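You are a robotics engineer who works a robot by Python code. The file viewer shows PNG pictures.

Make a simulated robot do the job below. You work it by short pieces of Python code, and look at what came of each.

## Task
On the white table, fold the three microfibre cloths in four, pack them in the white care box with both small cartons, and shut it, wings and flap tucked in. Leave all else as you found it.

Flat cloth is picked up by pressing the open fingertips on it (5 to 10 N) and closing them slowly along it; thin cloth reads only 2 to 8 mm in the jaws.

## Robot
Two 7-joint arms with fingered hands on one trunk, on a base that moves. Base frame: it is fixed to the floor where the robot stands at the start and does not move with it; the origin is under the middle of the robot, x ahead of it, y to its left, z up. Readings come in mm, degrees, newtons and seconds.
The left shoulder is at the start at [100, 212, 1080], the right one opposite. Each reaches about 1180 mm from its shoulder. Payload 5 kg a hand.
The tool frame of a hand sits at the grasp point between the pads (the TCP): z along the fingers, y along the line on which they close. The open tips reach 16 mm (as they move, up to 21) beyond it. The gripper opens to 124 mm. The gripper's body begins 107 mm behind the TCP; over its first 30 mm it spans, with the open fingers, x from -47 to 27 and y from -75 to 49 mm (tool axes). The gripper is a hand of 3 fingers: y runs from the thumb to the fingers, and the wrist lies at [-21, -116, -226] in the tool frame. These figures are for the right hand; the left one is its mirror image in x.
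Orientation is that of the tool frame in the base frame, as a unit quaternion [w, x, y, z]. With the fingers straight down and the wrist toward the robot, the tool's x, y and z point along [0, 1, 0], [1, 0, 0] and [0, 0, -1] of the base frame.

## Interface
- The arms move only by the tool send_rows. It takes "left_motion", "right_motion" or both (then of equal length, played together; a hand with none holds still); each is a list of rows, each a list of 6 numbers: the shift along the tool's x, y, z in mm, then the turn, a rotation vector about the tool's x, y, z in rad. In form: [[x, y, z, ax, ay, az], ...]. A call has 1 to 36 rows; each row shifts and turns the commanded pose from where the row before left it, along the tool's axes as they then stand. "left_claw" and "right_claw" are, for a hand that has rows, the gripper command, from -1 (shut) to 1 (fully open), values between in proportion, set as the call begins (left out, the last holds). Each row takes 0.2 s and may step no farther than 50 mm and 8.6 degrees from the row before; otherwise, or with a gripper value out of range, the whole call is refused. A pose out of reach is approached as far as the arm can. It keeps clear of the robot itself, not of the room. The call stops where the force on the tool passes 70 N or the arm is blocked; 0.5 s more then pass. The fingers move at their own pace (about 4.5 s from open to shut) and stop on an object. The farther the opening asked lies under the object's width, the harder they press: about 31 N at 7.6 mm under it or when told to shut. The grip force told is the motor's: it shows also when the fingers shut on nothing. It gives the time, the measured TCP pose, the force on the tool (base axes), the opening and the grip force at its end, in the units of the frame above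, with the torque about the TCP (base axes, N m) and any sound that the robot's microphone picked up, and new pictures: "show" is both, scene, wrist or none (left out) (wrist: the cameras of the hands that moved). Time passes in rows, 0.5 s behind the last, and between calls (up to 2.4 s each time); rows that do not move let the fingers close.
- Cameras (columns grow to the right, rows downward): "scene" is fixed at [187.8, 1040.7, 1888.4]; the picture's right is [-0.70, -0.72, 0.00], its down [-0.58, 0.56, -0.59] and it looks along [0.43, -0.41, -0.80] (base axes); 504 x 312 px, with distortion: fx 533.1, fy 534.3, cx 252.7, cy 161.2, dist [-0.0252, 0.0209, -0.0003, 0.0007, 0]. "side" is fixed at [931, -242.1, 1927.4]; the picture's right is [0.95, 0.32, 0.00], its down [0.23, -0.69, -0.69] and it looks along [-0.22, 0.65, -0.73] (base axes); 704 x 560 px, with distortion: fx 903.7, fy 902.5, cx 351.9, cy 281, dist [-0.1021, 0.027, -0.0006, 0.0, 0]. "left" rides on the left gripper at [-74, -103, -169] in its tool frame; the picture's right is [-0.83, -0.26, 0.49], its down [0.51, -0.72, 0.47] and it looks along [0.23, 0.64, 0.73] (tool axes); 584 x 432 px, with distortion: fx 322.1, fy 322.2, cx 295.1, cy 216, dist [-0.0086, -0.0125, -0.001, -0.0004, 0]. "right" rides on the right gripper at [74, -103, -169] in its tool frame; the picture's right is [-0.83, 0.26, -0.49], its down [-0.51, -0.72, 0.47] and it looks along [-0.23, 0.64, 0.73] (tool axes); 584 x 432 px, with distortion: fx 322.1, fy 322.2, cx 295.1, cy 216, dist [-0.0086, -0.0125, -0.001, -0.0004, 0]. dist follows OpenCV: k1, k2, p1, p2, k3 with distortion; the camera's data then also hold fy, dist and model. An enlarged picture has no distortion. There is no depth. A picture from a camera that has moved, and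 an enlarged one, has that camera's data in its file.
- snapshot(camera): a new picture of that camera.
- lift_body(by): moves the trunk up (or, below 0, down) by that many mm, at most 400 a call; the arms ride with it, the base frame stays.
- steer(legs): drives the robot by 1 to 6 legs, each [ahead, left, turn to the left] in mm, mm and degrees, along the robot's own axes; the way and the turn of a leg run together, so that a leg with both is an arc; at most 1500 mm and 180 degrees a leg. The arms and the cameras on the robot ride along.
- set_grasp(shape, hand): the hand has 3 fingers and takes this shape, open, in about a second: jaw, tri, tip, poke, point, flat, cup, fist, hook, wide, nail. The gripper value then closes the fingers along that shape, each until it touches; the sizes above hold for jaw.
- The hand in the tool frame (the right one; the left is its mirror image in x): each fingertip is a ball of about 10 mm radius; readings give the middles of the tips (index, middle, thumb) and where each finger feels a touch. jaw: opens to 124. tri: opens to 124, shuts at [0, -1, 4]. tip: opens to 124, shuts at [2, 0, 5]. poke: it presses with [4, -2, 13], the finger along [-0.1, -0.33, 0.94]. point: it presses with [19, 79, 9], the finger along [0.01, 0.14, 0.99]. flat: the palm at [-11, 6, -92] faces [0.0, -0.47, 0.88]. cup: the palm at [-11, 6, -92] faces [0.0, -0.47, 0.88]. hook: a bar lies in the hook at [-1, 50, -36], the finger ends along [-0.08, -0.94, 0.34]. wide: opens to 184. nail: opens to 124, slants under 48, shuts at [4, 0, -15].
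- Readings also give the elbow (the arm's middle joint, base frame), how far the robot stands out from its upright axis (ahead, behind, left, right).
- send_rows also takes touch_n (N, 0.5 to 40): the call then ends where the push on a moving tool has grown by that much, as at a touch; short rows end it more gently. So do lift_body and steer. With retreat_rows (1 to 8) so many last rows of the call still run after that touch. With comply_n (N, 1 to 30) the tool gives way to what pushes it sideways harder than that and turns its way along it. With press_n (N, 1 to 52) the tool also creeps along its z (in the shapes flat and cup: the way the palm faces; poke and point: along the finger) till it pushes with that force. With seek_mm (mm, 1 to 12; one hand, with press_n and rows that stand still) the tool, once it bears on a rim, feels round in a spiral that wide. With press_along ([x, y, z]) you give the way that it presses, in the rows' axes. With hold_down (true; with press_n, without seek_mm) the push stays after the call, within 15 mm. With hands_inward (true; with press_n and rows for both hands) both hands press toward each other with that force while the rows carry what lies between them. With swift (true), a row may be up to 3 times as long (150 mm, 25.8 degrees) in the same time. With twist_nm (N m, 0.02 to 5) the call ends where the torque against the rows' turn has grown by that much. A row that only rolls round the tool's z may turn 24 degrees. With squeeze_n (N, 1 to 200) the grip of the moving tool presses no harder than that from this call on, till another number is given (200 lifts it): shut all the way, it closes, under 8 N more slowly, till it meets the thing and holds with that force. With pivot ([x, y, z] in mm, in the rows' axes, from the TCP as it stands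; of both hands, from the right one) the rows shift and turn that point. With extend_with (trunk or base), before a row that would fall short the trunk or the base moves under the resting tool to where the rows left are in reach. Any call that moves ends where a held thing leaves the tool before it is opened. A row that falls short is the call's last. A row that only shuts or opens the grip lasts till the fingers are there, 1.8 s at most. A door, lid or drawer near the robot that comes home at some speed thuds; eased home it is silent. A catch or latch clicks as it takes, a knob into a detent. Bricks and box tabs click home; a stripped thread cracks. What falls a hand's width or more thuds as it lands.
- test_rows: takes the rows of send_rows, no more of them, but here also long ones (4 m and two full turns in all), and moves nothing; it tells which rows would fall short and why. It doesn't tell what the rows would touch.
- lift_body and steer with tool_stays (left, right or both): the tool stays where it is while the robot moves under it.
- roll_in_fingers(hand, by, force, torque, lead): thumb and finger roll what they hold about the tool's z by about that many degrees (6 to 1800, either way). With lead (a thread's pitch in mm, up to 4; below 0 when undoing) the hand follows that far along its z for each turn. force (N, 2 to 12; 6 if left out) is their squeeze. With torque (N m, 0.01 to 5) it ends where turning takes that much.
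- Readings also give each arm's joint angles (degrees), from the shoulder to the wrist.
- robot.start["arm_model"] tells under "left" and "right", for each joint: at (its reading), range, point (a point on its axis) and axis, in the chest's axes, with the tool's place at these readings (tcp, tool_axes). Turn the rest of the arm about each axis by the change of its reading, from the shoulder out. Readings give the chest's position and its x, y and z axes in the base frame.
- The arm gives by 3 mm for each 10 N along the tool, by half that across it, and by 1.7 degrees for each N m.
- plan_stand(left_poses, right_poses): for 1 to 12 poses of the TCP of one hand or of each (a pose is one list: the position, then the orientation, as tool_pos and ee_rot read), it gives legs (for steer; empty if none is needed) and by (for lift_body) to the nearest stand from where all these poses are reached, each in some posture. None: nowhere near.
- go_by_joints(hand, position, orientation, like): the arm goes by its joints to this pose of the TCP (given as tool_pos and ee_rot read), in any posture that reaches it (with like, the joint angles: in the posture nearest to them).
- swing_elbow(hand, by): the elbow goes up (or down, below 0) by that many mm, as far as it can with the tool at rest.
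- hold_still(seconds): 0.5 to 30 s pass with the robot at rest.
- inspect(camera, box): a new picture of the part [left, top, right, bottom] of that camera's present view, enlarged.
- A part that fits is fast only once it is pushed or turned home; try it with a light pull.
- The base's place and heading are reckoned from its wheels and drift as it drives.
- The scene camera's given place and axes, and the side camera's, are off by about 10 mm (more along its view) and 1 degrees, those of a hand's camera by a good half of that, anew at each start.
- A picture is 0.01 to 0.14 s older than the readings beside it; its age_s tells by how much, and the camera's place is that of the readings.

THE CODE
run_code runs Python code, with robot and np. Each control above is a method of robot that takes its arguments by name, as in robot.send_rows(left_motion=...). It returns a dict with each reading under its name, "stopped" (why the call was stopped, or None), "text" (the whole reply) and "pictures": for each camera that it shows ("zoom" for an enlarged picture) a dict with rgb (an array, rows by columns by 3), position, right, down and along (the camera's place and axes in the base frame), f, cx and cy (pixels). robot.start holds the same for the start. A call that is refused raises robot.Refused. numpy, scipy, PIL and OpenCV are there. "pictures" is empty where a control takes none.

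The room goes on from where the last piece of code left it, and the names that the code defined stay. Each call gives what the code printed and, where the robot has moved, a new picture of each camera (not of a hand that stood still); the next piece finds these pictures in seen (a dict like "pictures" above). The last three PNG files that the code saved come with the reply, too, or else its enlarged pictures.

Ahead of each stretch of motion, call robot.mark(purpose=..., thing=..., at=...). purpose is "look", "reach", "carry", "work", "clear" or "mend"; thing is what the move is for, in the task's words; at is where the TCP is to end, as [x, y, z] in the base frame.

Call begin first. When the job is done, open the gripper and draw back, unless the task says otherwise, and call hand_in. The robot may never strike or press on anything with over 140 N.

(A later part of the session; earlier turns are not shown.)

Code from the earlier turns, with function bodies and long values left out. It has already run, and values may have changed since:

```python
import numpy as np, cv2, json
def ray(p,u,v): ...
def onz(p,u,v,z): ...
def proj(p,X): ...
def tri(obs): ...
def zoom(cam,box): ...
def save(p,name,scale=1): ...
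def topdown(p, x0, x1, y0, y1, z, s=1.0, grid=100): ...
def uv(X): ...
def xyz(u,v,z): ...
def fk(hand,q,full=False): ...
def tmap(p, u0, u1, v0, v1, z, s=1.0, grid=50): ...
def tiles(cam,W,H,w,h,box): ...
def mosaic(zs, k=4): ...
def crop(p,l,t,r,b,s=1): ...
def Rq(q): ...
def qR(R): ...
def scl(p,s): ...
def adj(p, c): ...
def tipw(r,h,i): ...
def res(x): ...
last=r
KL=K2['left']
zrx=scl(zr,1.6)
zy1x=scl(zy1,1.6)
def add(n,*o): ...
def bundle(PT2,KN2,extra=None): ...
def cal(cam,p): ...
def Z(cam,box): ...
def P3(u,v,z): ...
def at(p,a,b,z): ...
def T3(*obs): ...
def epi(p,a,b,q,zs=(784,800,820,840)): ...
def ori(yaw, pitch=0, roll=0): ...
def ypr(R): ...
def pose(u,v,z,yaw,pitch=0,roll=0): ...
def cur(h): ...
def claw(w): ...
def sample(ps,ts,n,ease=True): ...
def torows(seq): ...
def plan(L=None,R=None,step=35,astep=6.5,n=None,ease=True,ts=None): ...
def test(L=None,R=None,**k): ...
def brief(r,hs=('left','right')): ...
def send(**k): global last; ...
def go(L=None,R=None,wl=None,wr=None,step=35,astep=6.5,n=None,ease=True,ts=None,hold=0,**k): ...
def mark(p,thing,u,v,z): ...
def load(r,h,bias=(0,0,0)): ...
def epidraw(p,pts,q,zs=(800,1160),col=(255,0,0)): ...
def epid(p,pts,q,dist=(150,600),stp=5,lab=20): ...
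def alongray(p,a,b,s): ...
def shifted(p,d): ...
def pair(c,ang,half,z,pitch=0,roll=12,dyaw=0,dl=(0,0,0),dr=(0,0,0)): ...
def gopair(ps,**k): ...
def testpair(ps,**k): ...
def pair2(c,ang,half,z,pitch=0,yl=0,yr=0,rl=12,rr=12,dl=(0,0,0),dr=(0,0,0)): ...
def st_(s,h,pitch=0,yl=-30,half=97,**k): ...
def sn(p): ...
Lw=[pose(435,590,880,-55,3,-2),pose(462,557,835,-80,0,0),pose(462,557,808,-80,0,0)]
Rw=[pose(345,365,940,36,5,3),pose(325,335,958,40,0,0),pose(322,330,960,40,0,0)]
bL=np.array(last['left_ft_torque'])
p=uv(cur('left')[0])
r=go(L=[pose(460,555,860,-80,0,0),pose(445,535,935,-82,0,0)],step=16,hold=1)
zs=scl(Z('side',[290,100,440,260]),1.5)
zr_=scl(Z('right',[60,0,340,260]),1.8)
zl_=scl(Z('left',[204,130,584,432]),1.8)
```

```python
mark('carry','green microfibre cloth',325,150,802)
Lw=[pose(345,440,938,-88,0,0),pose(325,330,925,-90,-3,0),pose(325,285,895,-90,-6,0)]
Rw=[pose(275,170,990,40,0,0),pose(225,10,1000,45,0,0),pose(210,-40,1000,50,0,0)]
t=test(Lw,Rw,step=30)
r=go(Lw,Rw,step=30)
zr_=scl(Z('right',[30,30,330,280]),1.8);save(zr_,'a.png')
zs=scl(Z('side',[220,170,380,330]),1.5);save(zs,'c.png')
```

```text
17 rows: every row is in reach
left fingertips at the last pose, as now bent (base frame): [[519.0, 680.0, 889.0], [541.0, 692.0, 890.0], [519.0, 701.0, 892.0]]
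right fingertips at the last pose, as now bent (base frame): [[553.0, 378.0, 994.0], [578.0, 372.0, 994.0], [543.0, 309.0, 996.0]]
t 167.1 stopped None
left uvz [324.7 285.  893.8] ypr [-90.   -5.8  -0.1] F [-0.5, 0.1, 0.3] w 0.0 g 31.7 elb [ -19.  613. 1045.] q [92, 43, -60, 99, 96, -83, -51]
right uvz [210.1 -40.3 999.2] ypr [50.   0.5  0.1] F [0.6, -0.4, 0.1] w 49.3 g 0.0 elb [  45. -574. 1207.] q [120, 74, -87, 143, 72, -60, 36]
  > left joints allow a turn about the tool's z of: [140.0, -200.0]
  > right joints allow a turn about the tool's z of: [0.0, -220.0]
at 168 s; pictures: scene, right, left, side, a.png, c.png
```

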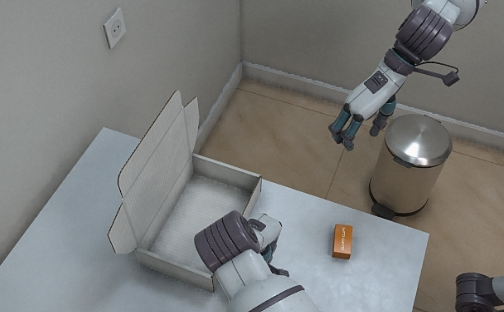

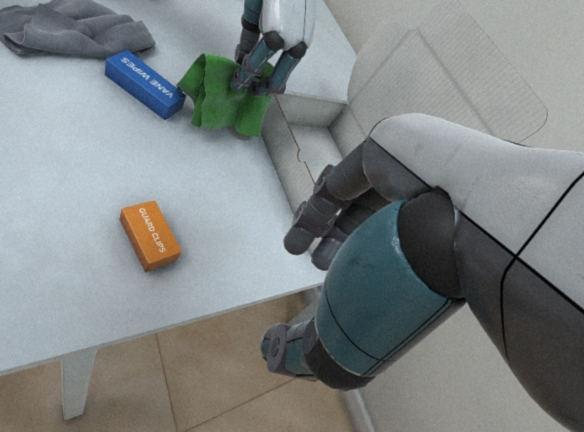

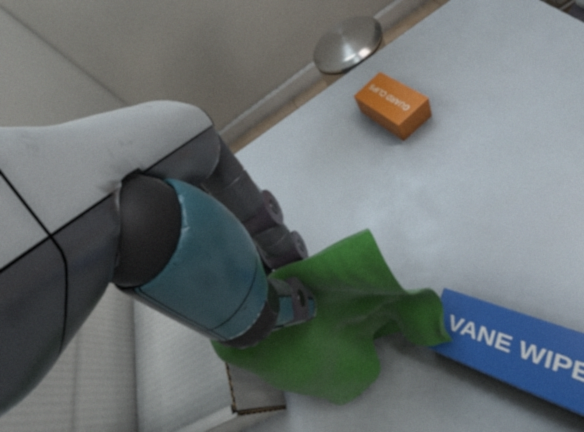

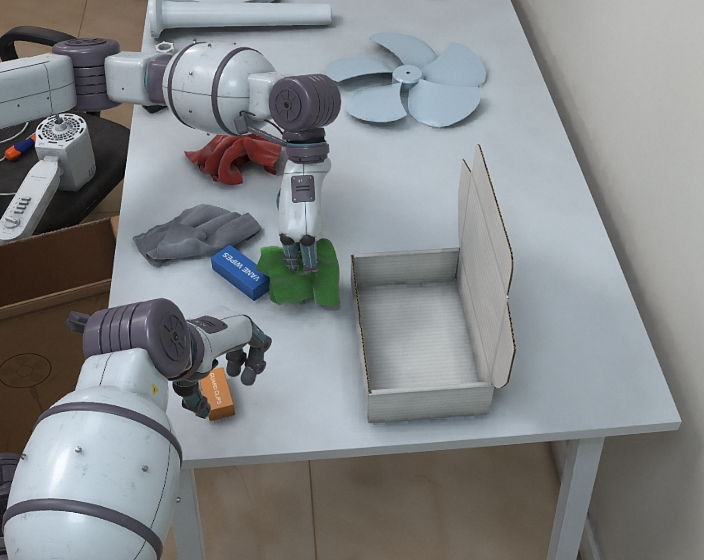

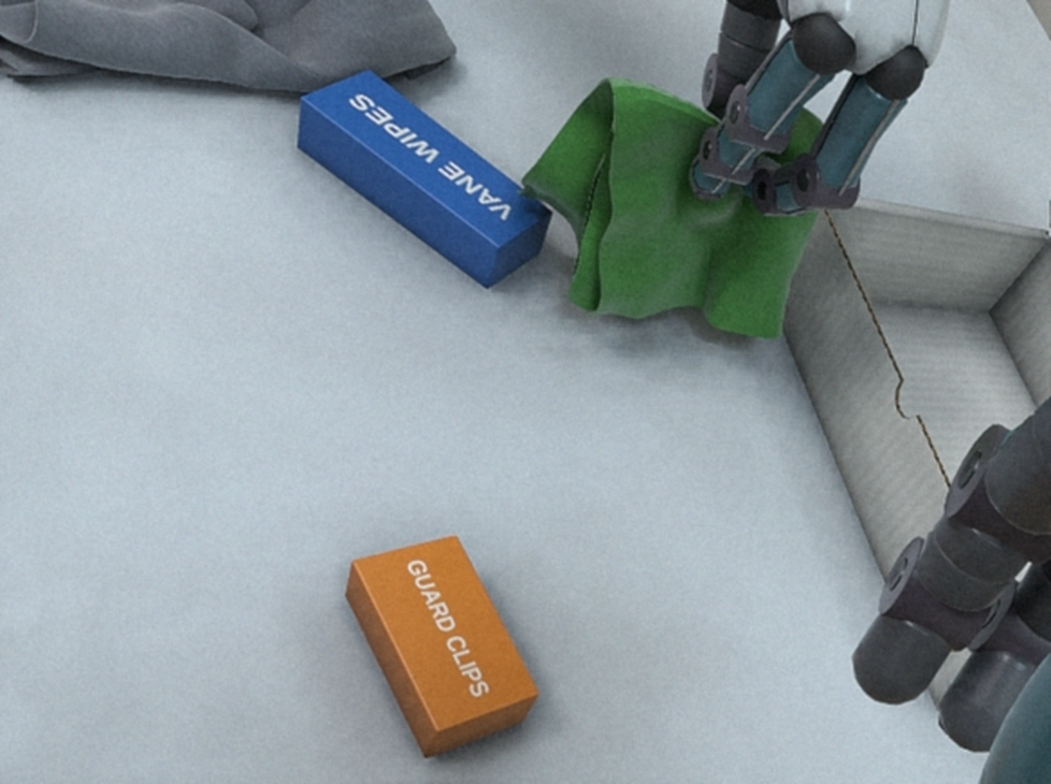

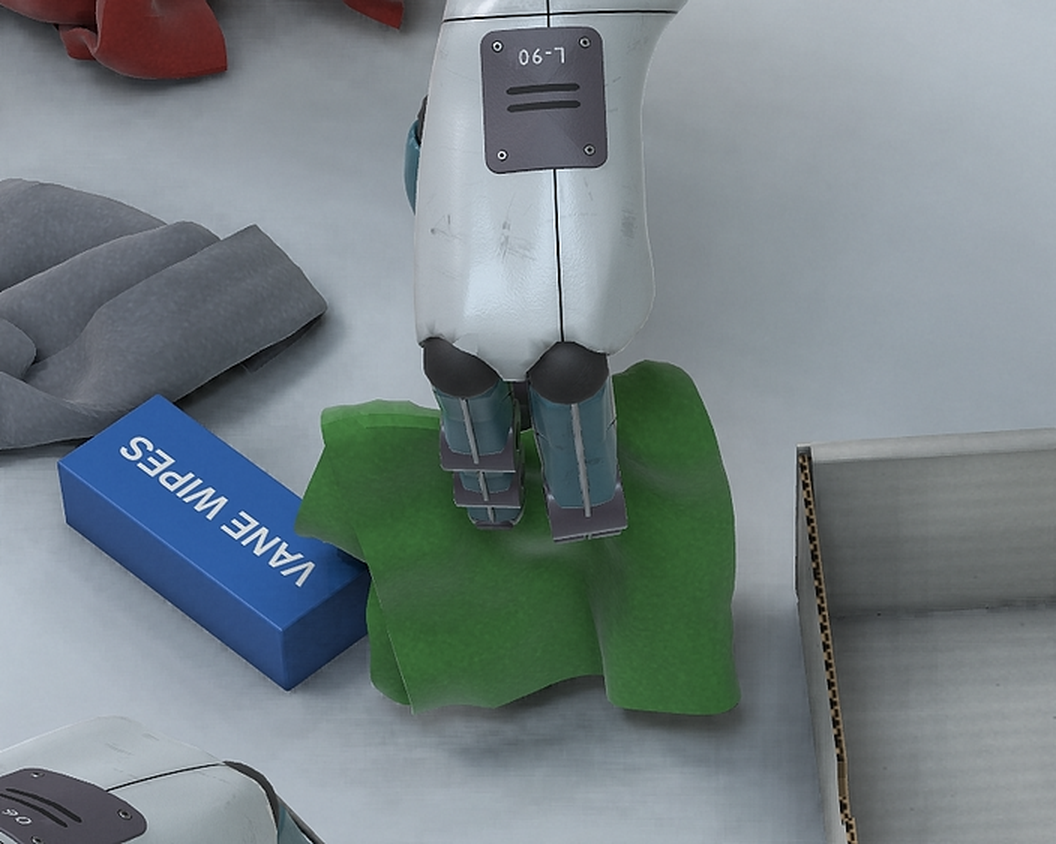

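```python
Lw=[pose(325,250,876,-90,-12,0),pose(325,200,842,-90,-22,0),pose(325,150,806,-90,-32,0)]
t=test(Lw,step=14)
r=go(Lw,step=14,hold=1)
zr_=scl(Z('right',[100,60,330,260]),1.8);save(zr_,'a.png')
zl_=scl(Z('left',[204,130,584,432]),1.8);save(zl_,'b.png')
zs=scl(Z('side',[220,230,380,390]),1.5);save(zs,'c.png')
```

```text
15 rows: every row is in reach
left fingertips at the last pose, as now bent (base frame): [[572.0, 560.0, 800.0], [595.0, 571.0, 802.0], [573.0, 577.0, 811.0]]
t 170.9 stopped None
left uvz [325.  150.5 806.4] ypr [-89.5 -32.4   0.3] F [-0.8, 1.0, 0.4] w 0.0 g 31.6 elb [  90.  489. 1034.] q [97, 24, -78, 97, 72, -91, -31]
  > left joints allow a turn about the tool's z of: [120.0, -80.0]
at 171 s; pictures: scene, left, side, a.png, b.png, c.png
```

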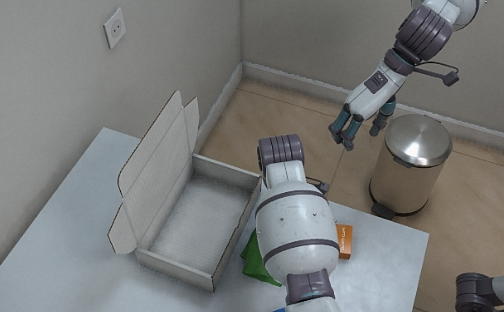

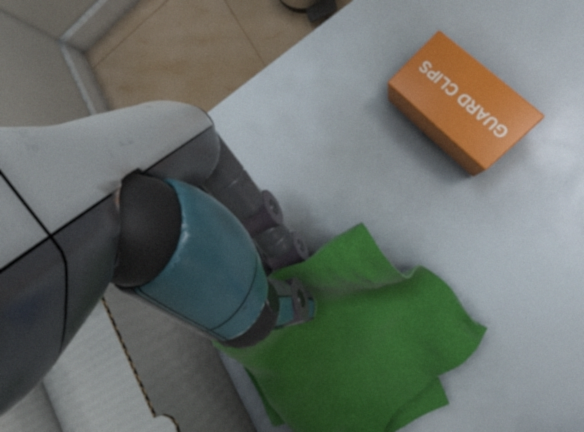

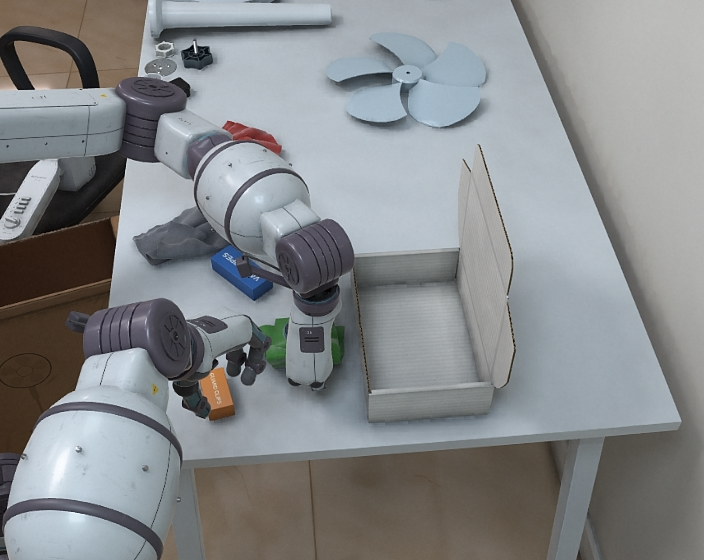

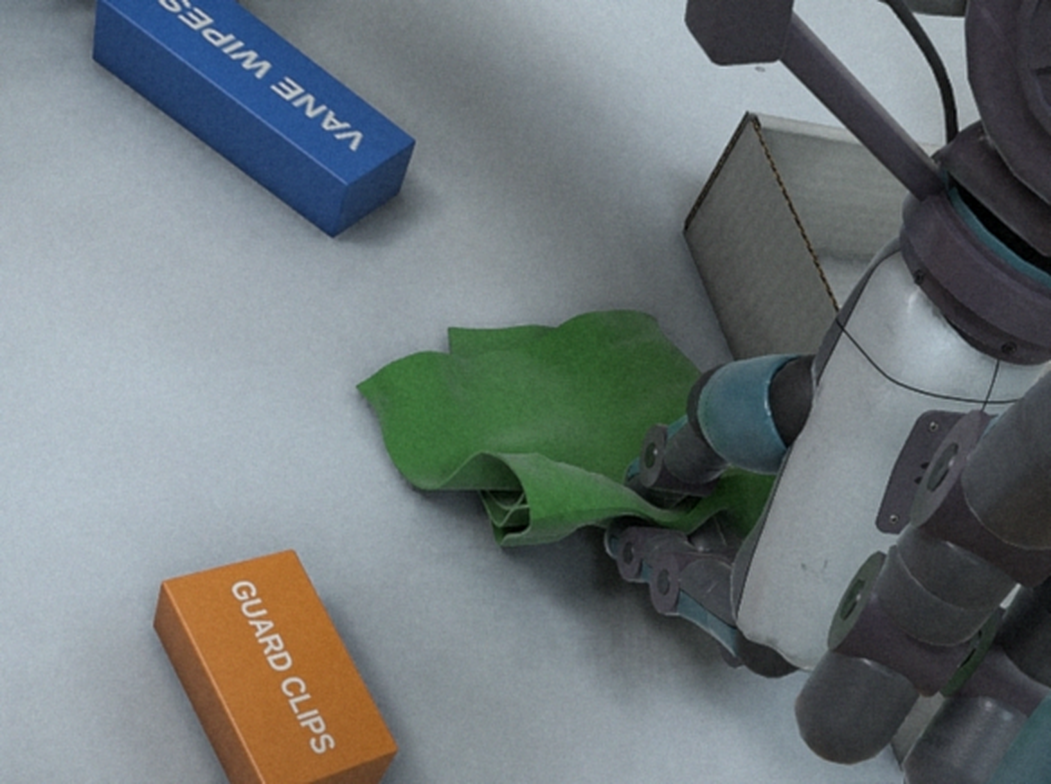

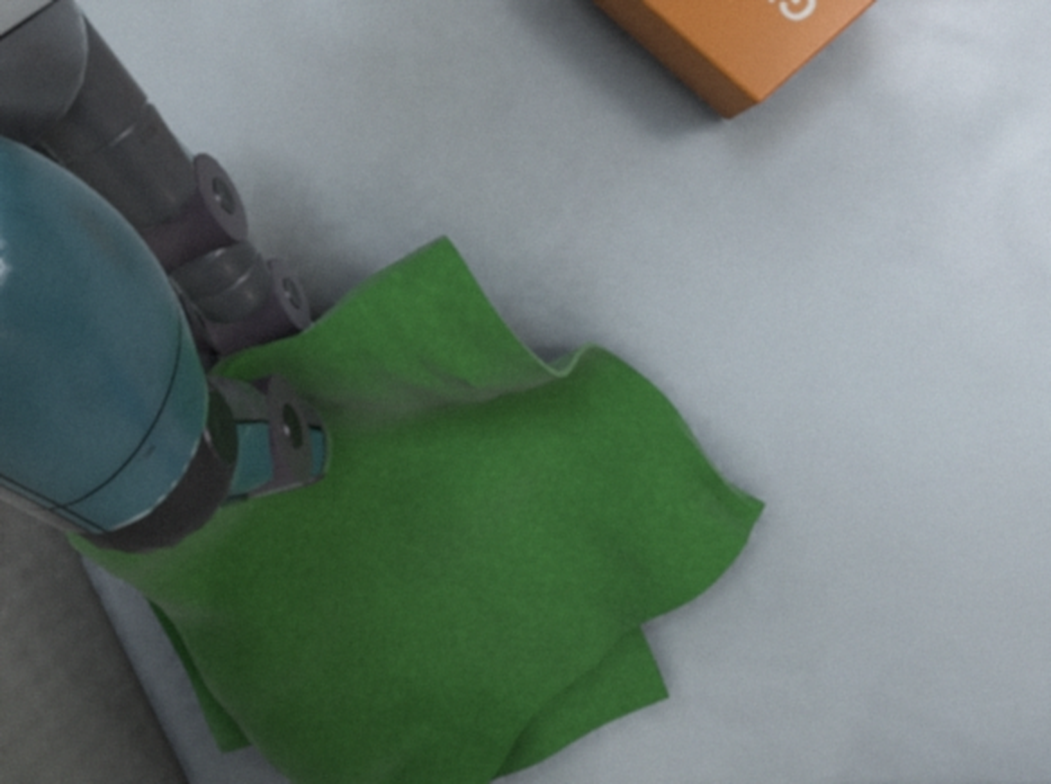

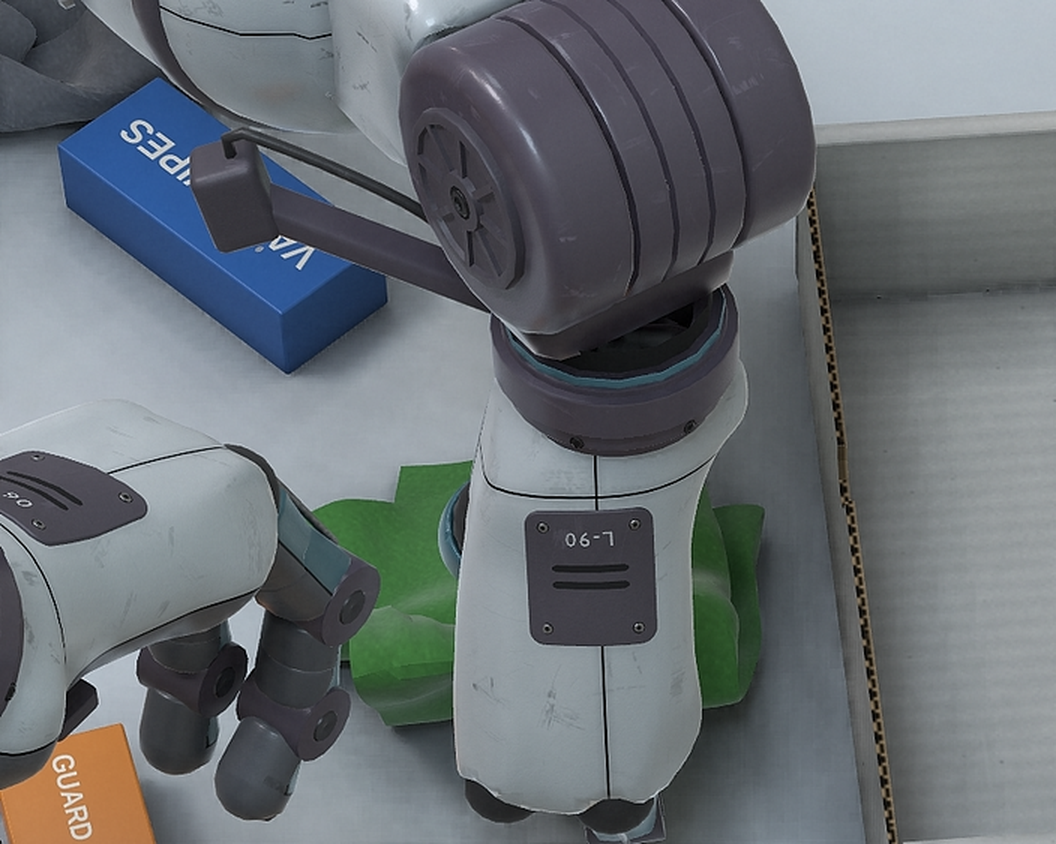

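```python
mark('clear','green microfibre cloth',310,140,930)
r=go([pose(325,146,812,-90,-30,0)],wl=26,n=4,hold=1)
r=go([pose(325,120,822,-90,-24,0),pose(320,125,880,-80,-12,0),pose(290,290,980,-45,0,0)],wl=50,step=25)
zr_=scl(Z('right',[100,60,330,260]),1.8);save(zr_,'a.png')
zs=scl(Z('side',[230,270,380,390]),1.5);save(zs,'c.png')
zc=scl(Z('scene',[225,215,335,300]),2.2);save(zc,'b.png')
```

```text
t 172.0 stopped None
left uvz [325.1 146.3 811.9] ypr [-90.2 -30.2  -0. ] F [-0.5, 0.8, 0.5] w 25.2 g 0.0 elb [  89.  491. 1033.] q [96, 24, -77, 98, 73, -90, -31]
  > left joints allow a turn about the tool's z of: [130.0, -90.0]
t 175.3 stopped None
left uvz [290.6 290.9 979.3] ypr [-45.5   0.2  -0.3] F [-0.7, -0.5, 0.2] w 48.4 g 0.0 elb [ -92.  664. 1063.] q [88, 54, -51, 119, 80, -72, 0]
  > left joints allow a turn about the tool's z of: [180.0, -150.0]
at 175 s; pictures: scene, left, side, a.png, c.png, b.png
```

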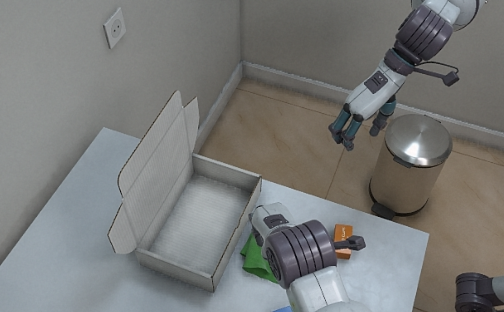

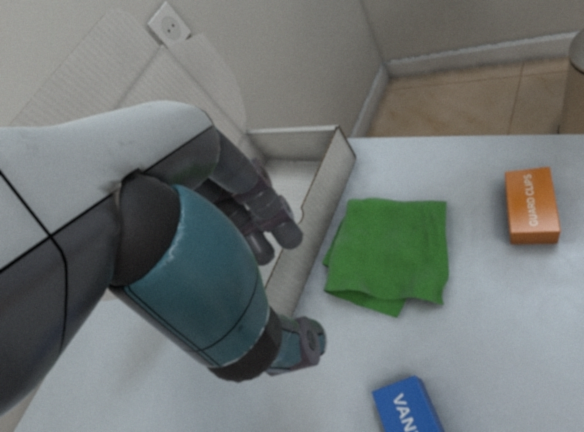

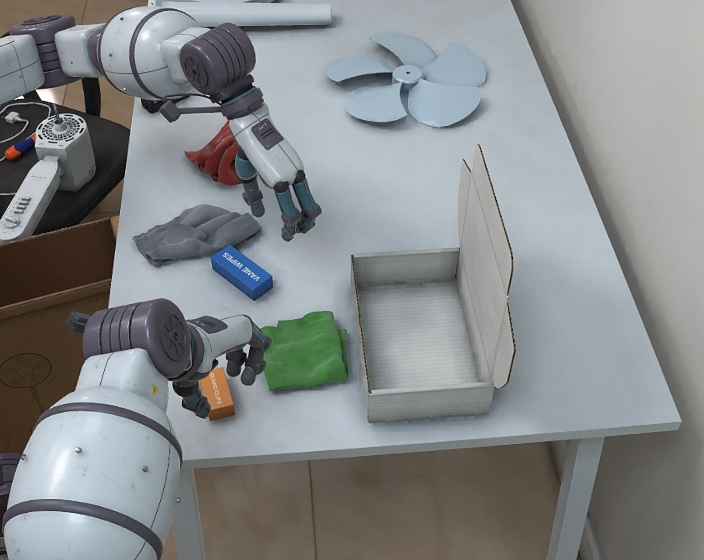

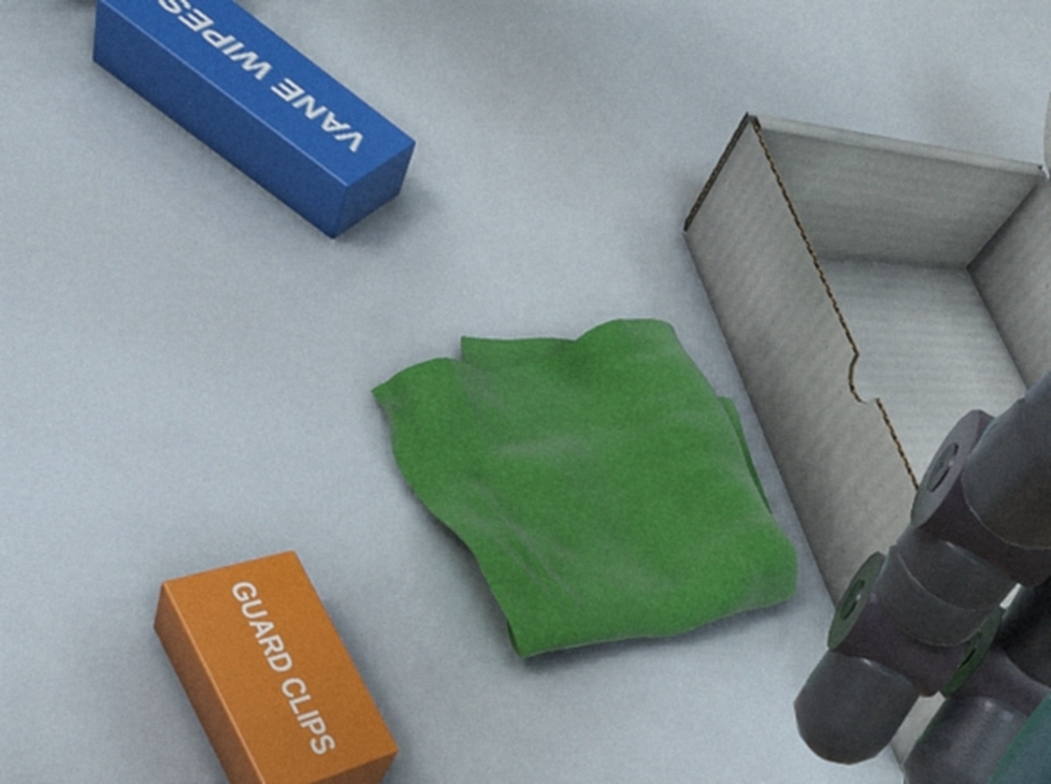

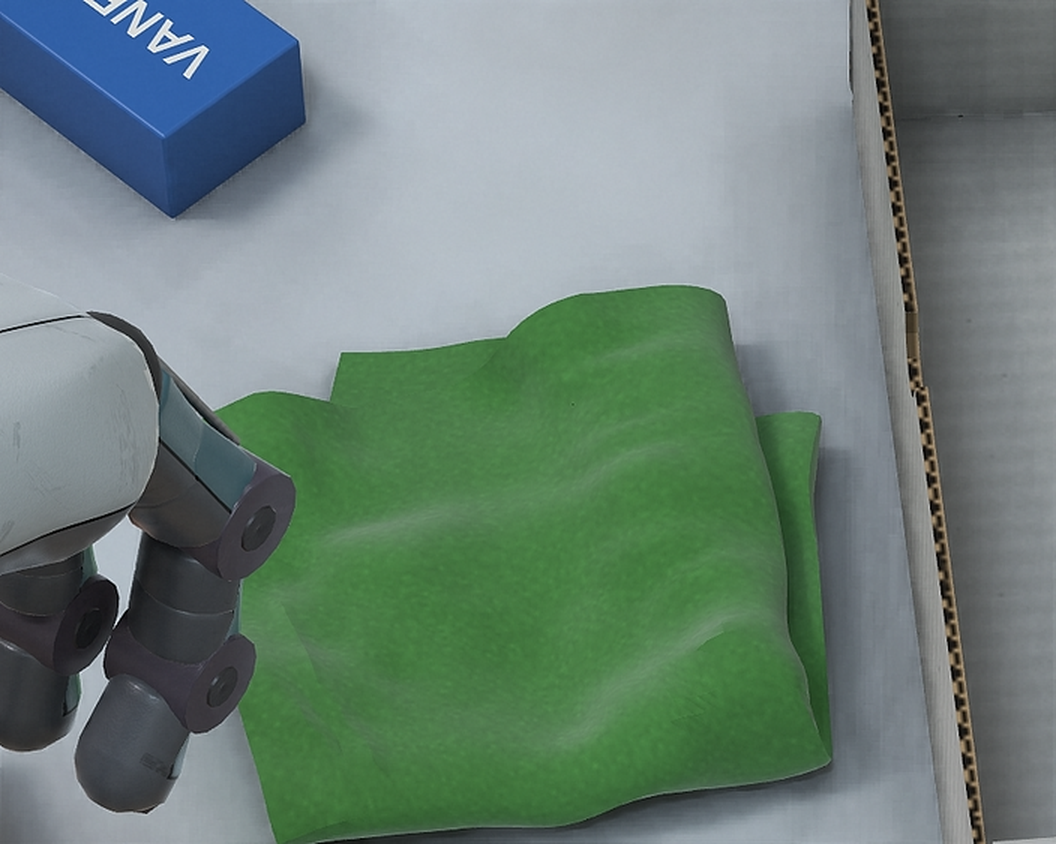

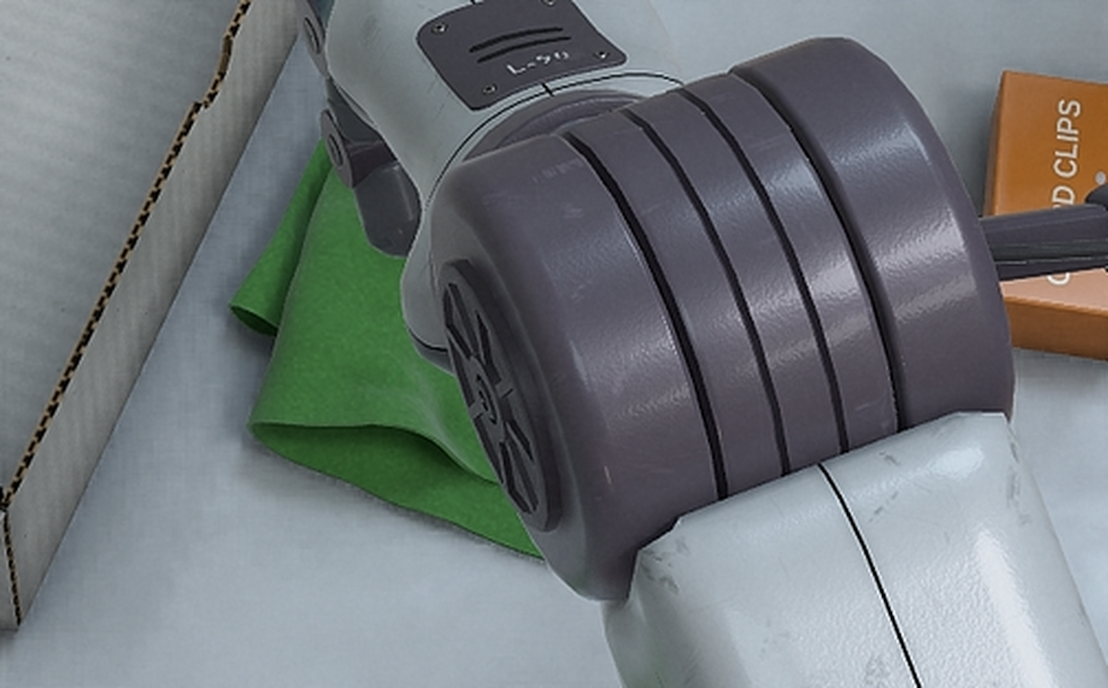

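```python
zl_=Z('left',[305,180,470,330])
save(np.hstack([tmap(zs,220,410,100,290,790,4,20),tmap(zl_,220,410,100,290,790,4,20)]),'a.png')
rS=cal('side',zrx);rL=cal('left',KL);yS=cal('side',zy1x)
save(np.hstack([tmap(rS,80,330,580,830,795,3.5,20),tmap(rL,80,330,580,830,795,3.5,20)]),'b.png')
save(np.hstack([tmap(yS,10,280,370,590,793,3.5,20),tmap(rL,10,280,370,590,793,3.5,20)]),'c.png')
```

```text
at 175 s; pictures: a.png, b.png, c.png
```

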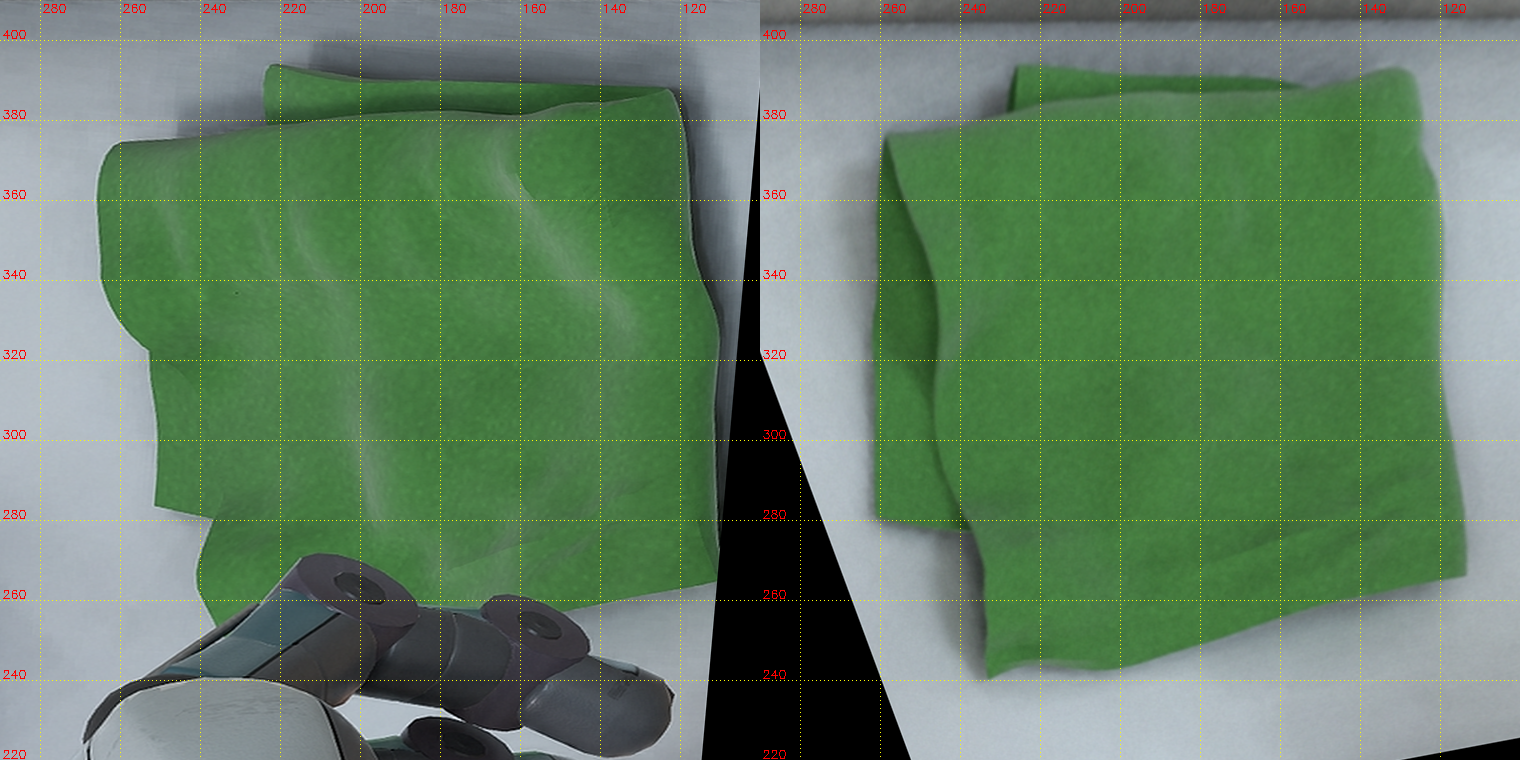

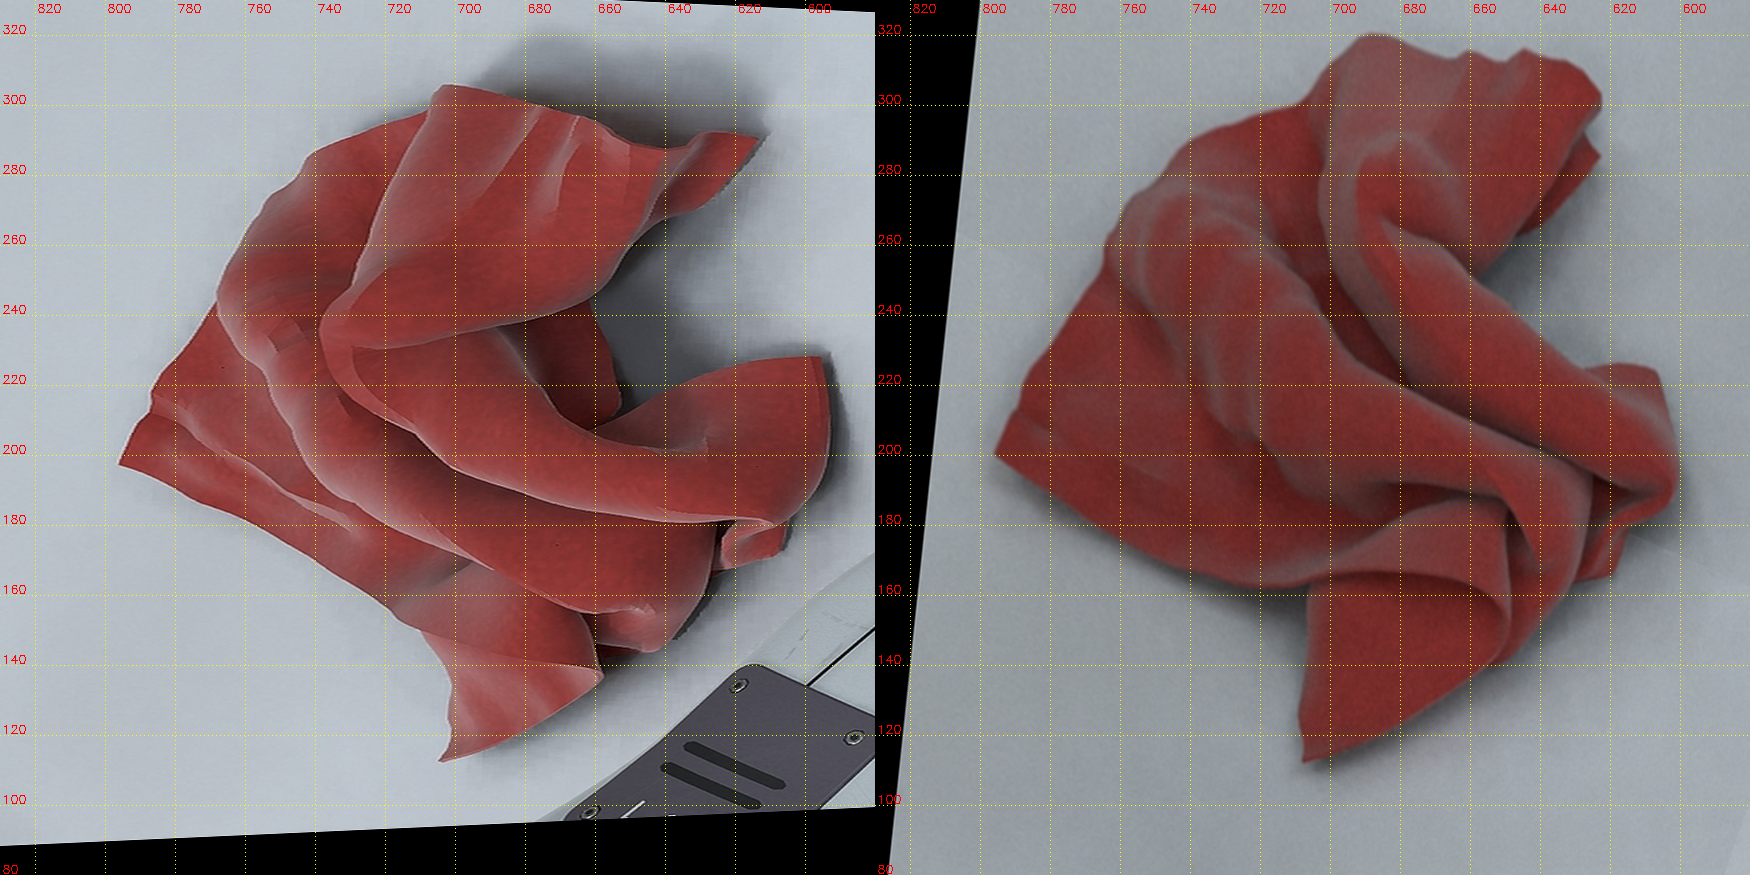

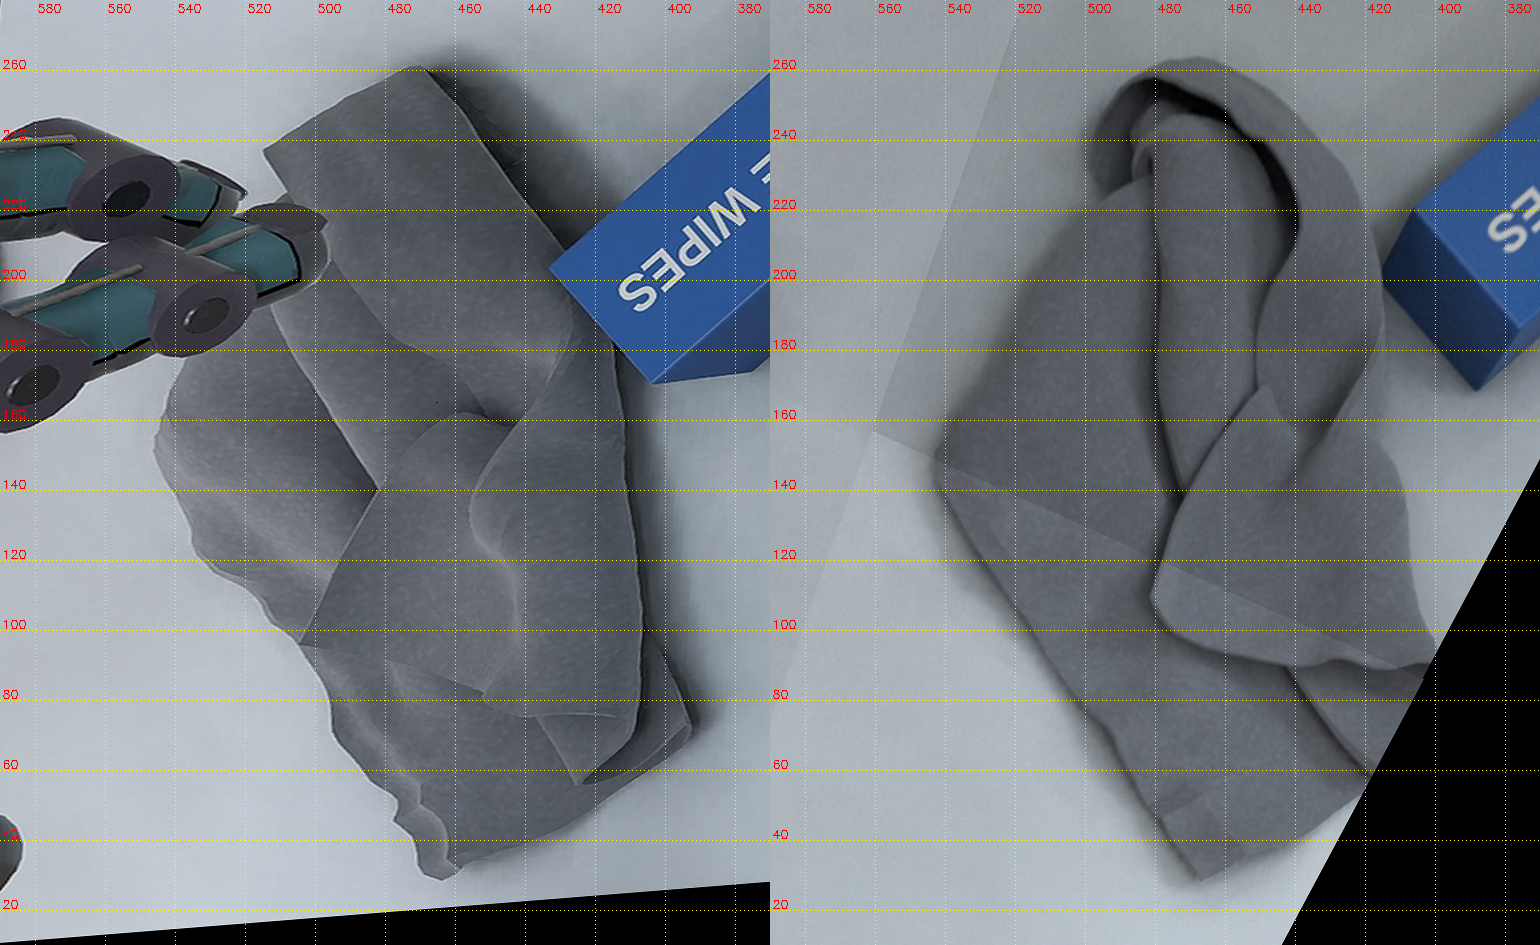

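```python
mark('reach','red microfibre cloth',187,750,793)
Lw=[pose(235,590,945,-78,0,0),pose(188,748,860,-107,-0.5,0),pose(187,750,835,-108,-0.5,0)]
Rw=[pose(260,50,1010,30,0,20),pose(290,120,1000,8,0,52),pose(292,125,1000,5,0,56)]
t=test(Lw,Rw,step=32)
r=go(Lw,Rw,wl=54,wr=40,step=32)
zl_=scl(Z('left',[204,100,584,432]),1.8);save(zl_,'a.png')
zs=scl(Z('side',[170,90,300,200]),1.5);save(zs,'b.png')
print(proj(zs,[tipw(last,'left',i) for i in range(3)]))
```

```text
22 rows: every row is in reach
left fingertips at the last pose, as now bent (base frame): [[204.0, 1018.0, 830.0], [228.0, 1022.0, 830.0], [205.0, 1090.0, 832.0]]
right fingertips at the last pose, as now bent (base frame): [[586.0, 551.0, 1004.0], [594.0, 539.0, 983.0], [529.0, 512.0, 997.0]]
t 180.0 stopped None
left uvz [184.2 749.1 836. ] ypr [-107.9   -0.5   -0.1] F [-0.3, -0.1, 0.2] w 51.6 g 0.1 elb [-176.  699. 1080.] q [82, 64, -49, 66, 105, -108, -118]
right uvz [292.4 124.2 999.1] ypr [ 4.9 -0.2 55.9] F [1.0, -0.1, 1.1] w 38.3 g 0.1 elb [ 103. -517. 1102.] q [95, 62, -77, 135, 33, -41, 118]
  > left joints allow a turn about the tool's z of: [60.0, -270.0]
  > right joints allow a turn about the tool's z of: [100.0, -360.0]
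[[330.2 315. ]
 [421.8 330.1]
 [450.4 150.3]]
at 180 s; pictures: scene, right, left, side, a.png, b.png
```

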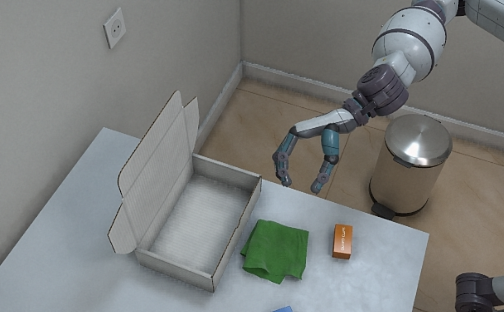

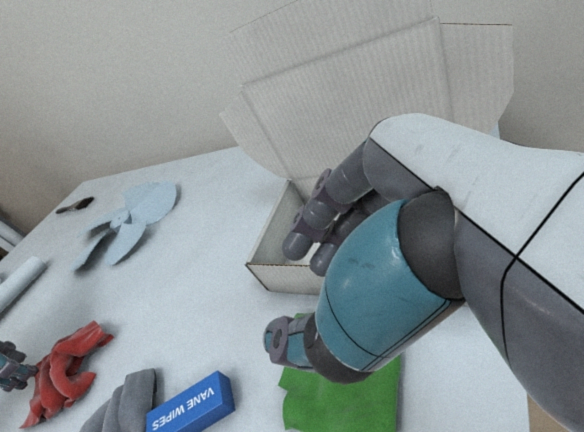

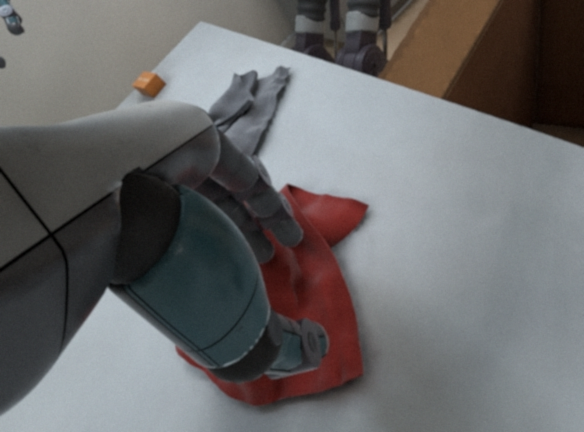

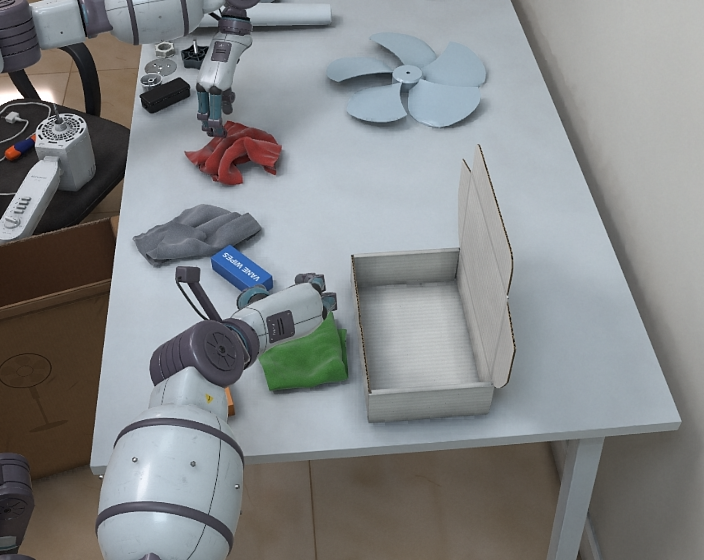

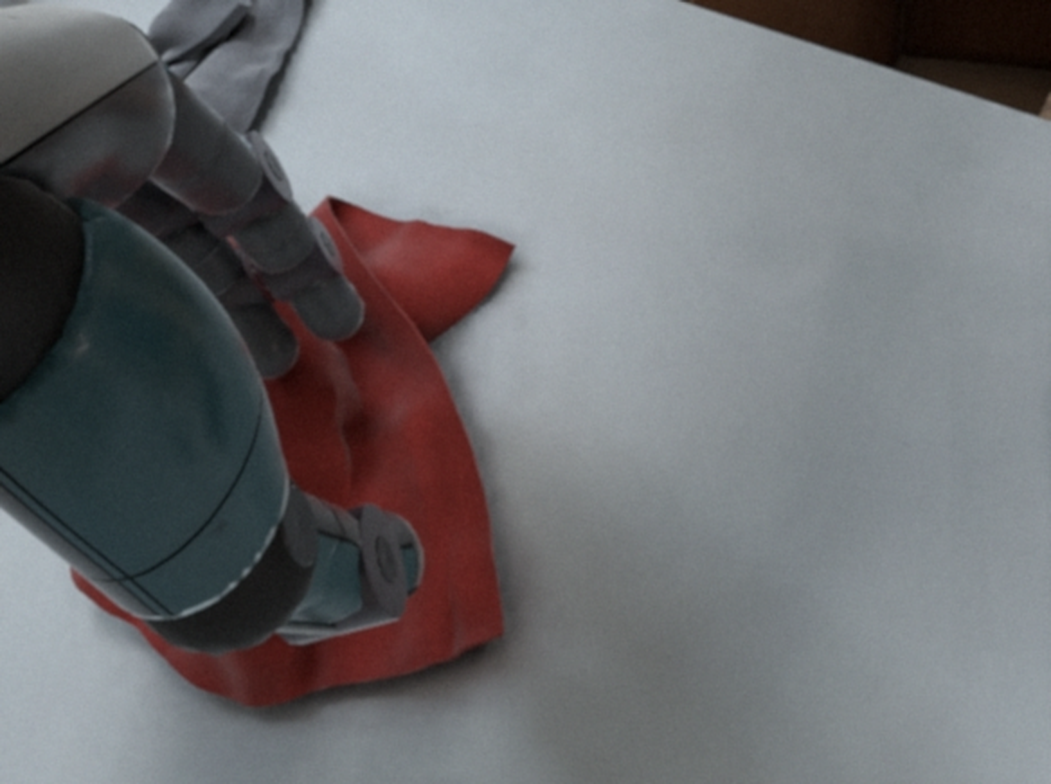

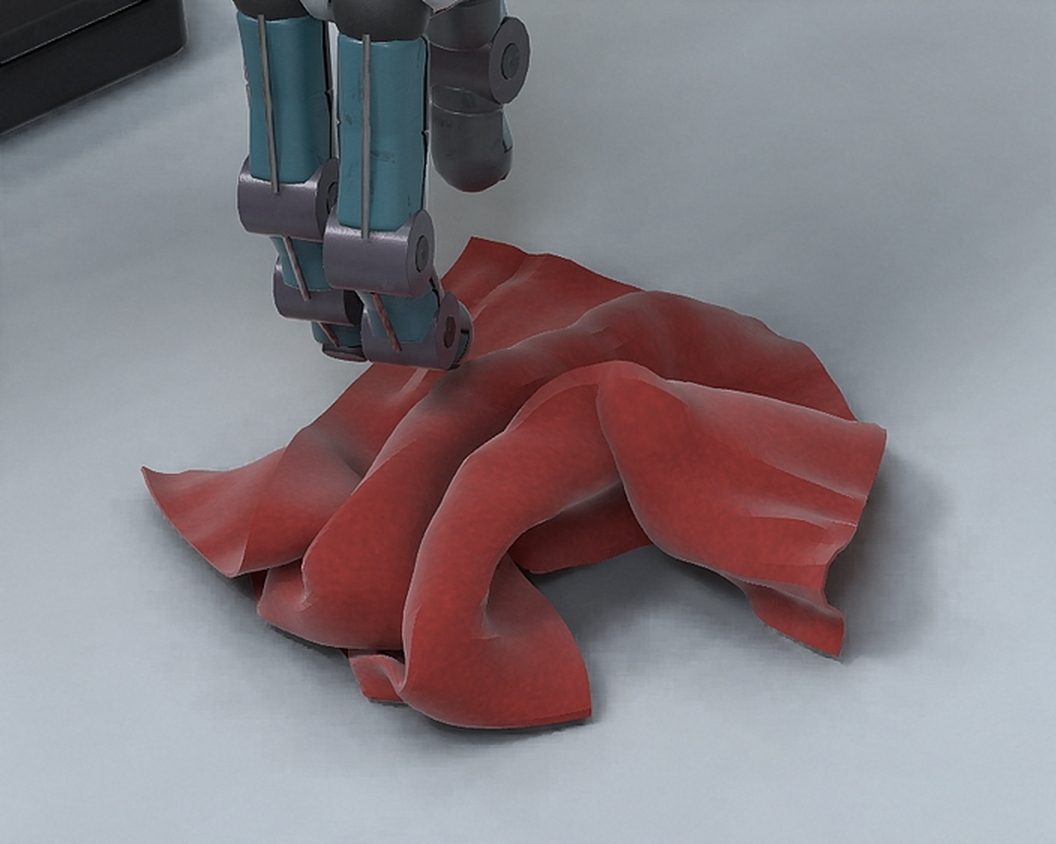

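```python
s=robot.snapshot(camera='side')
p=cal('side',s['pictures']['side'])
save(p,'side.png',1.5)
```

```text
at 180 s; pictures: side.png
```

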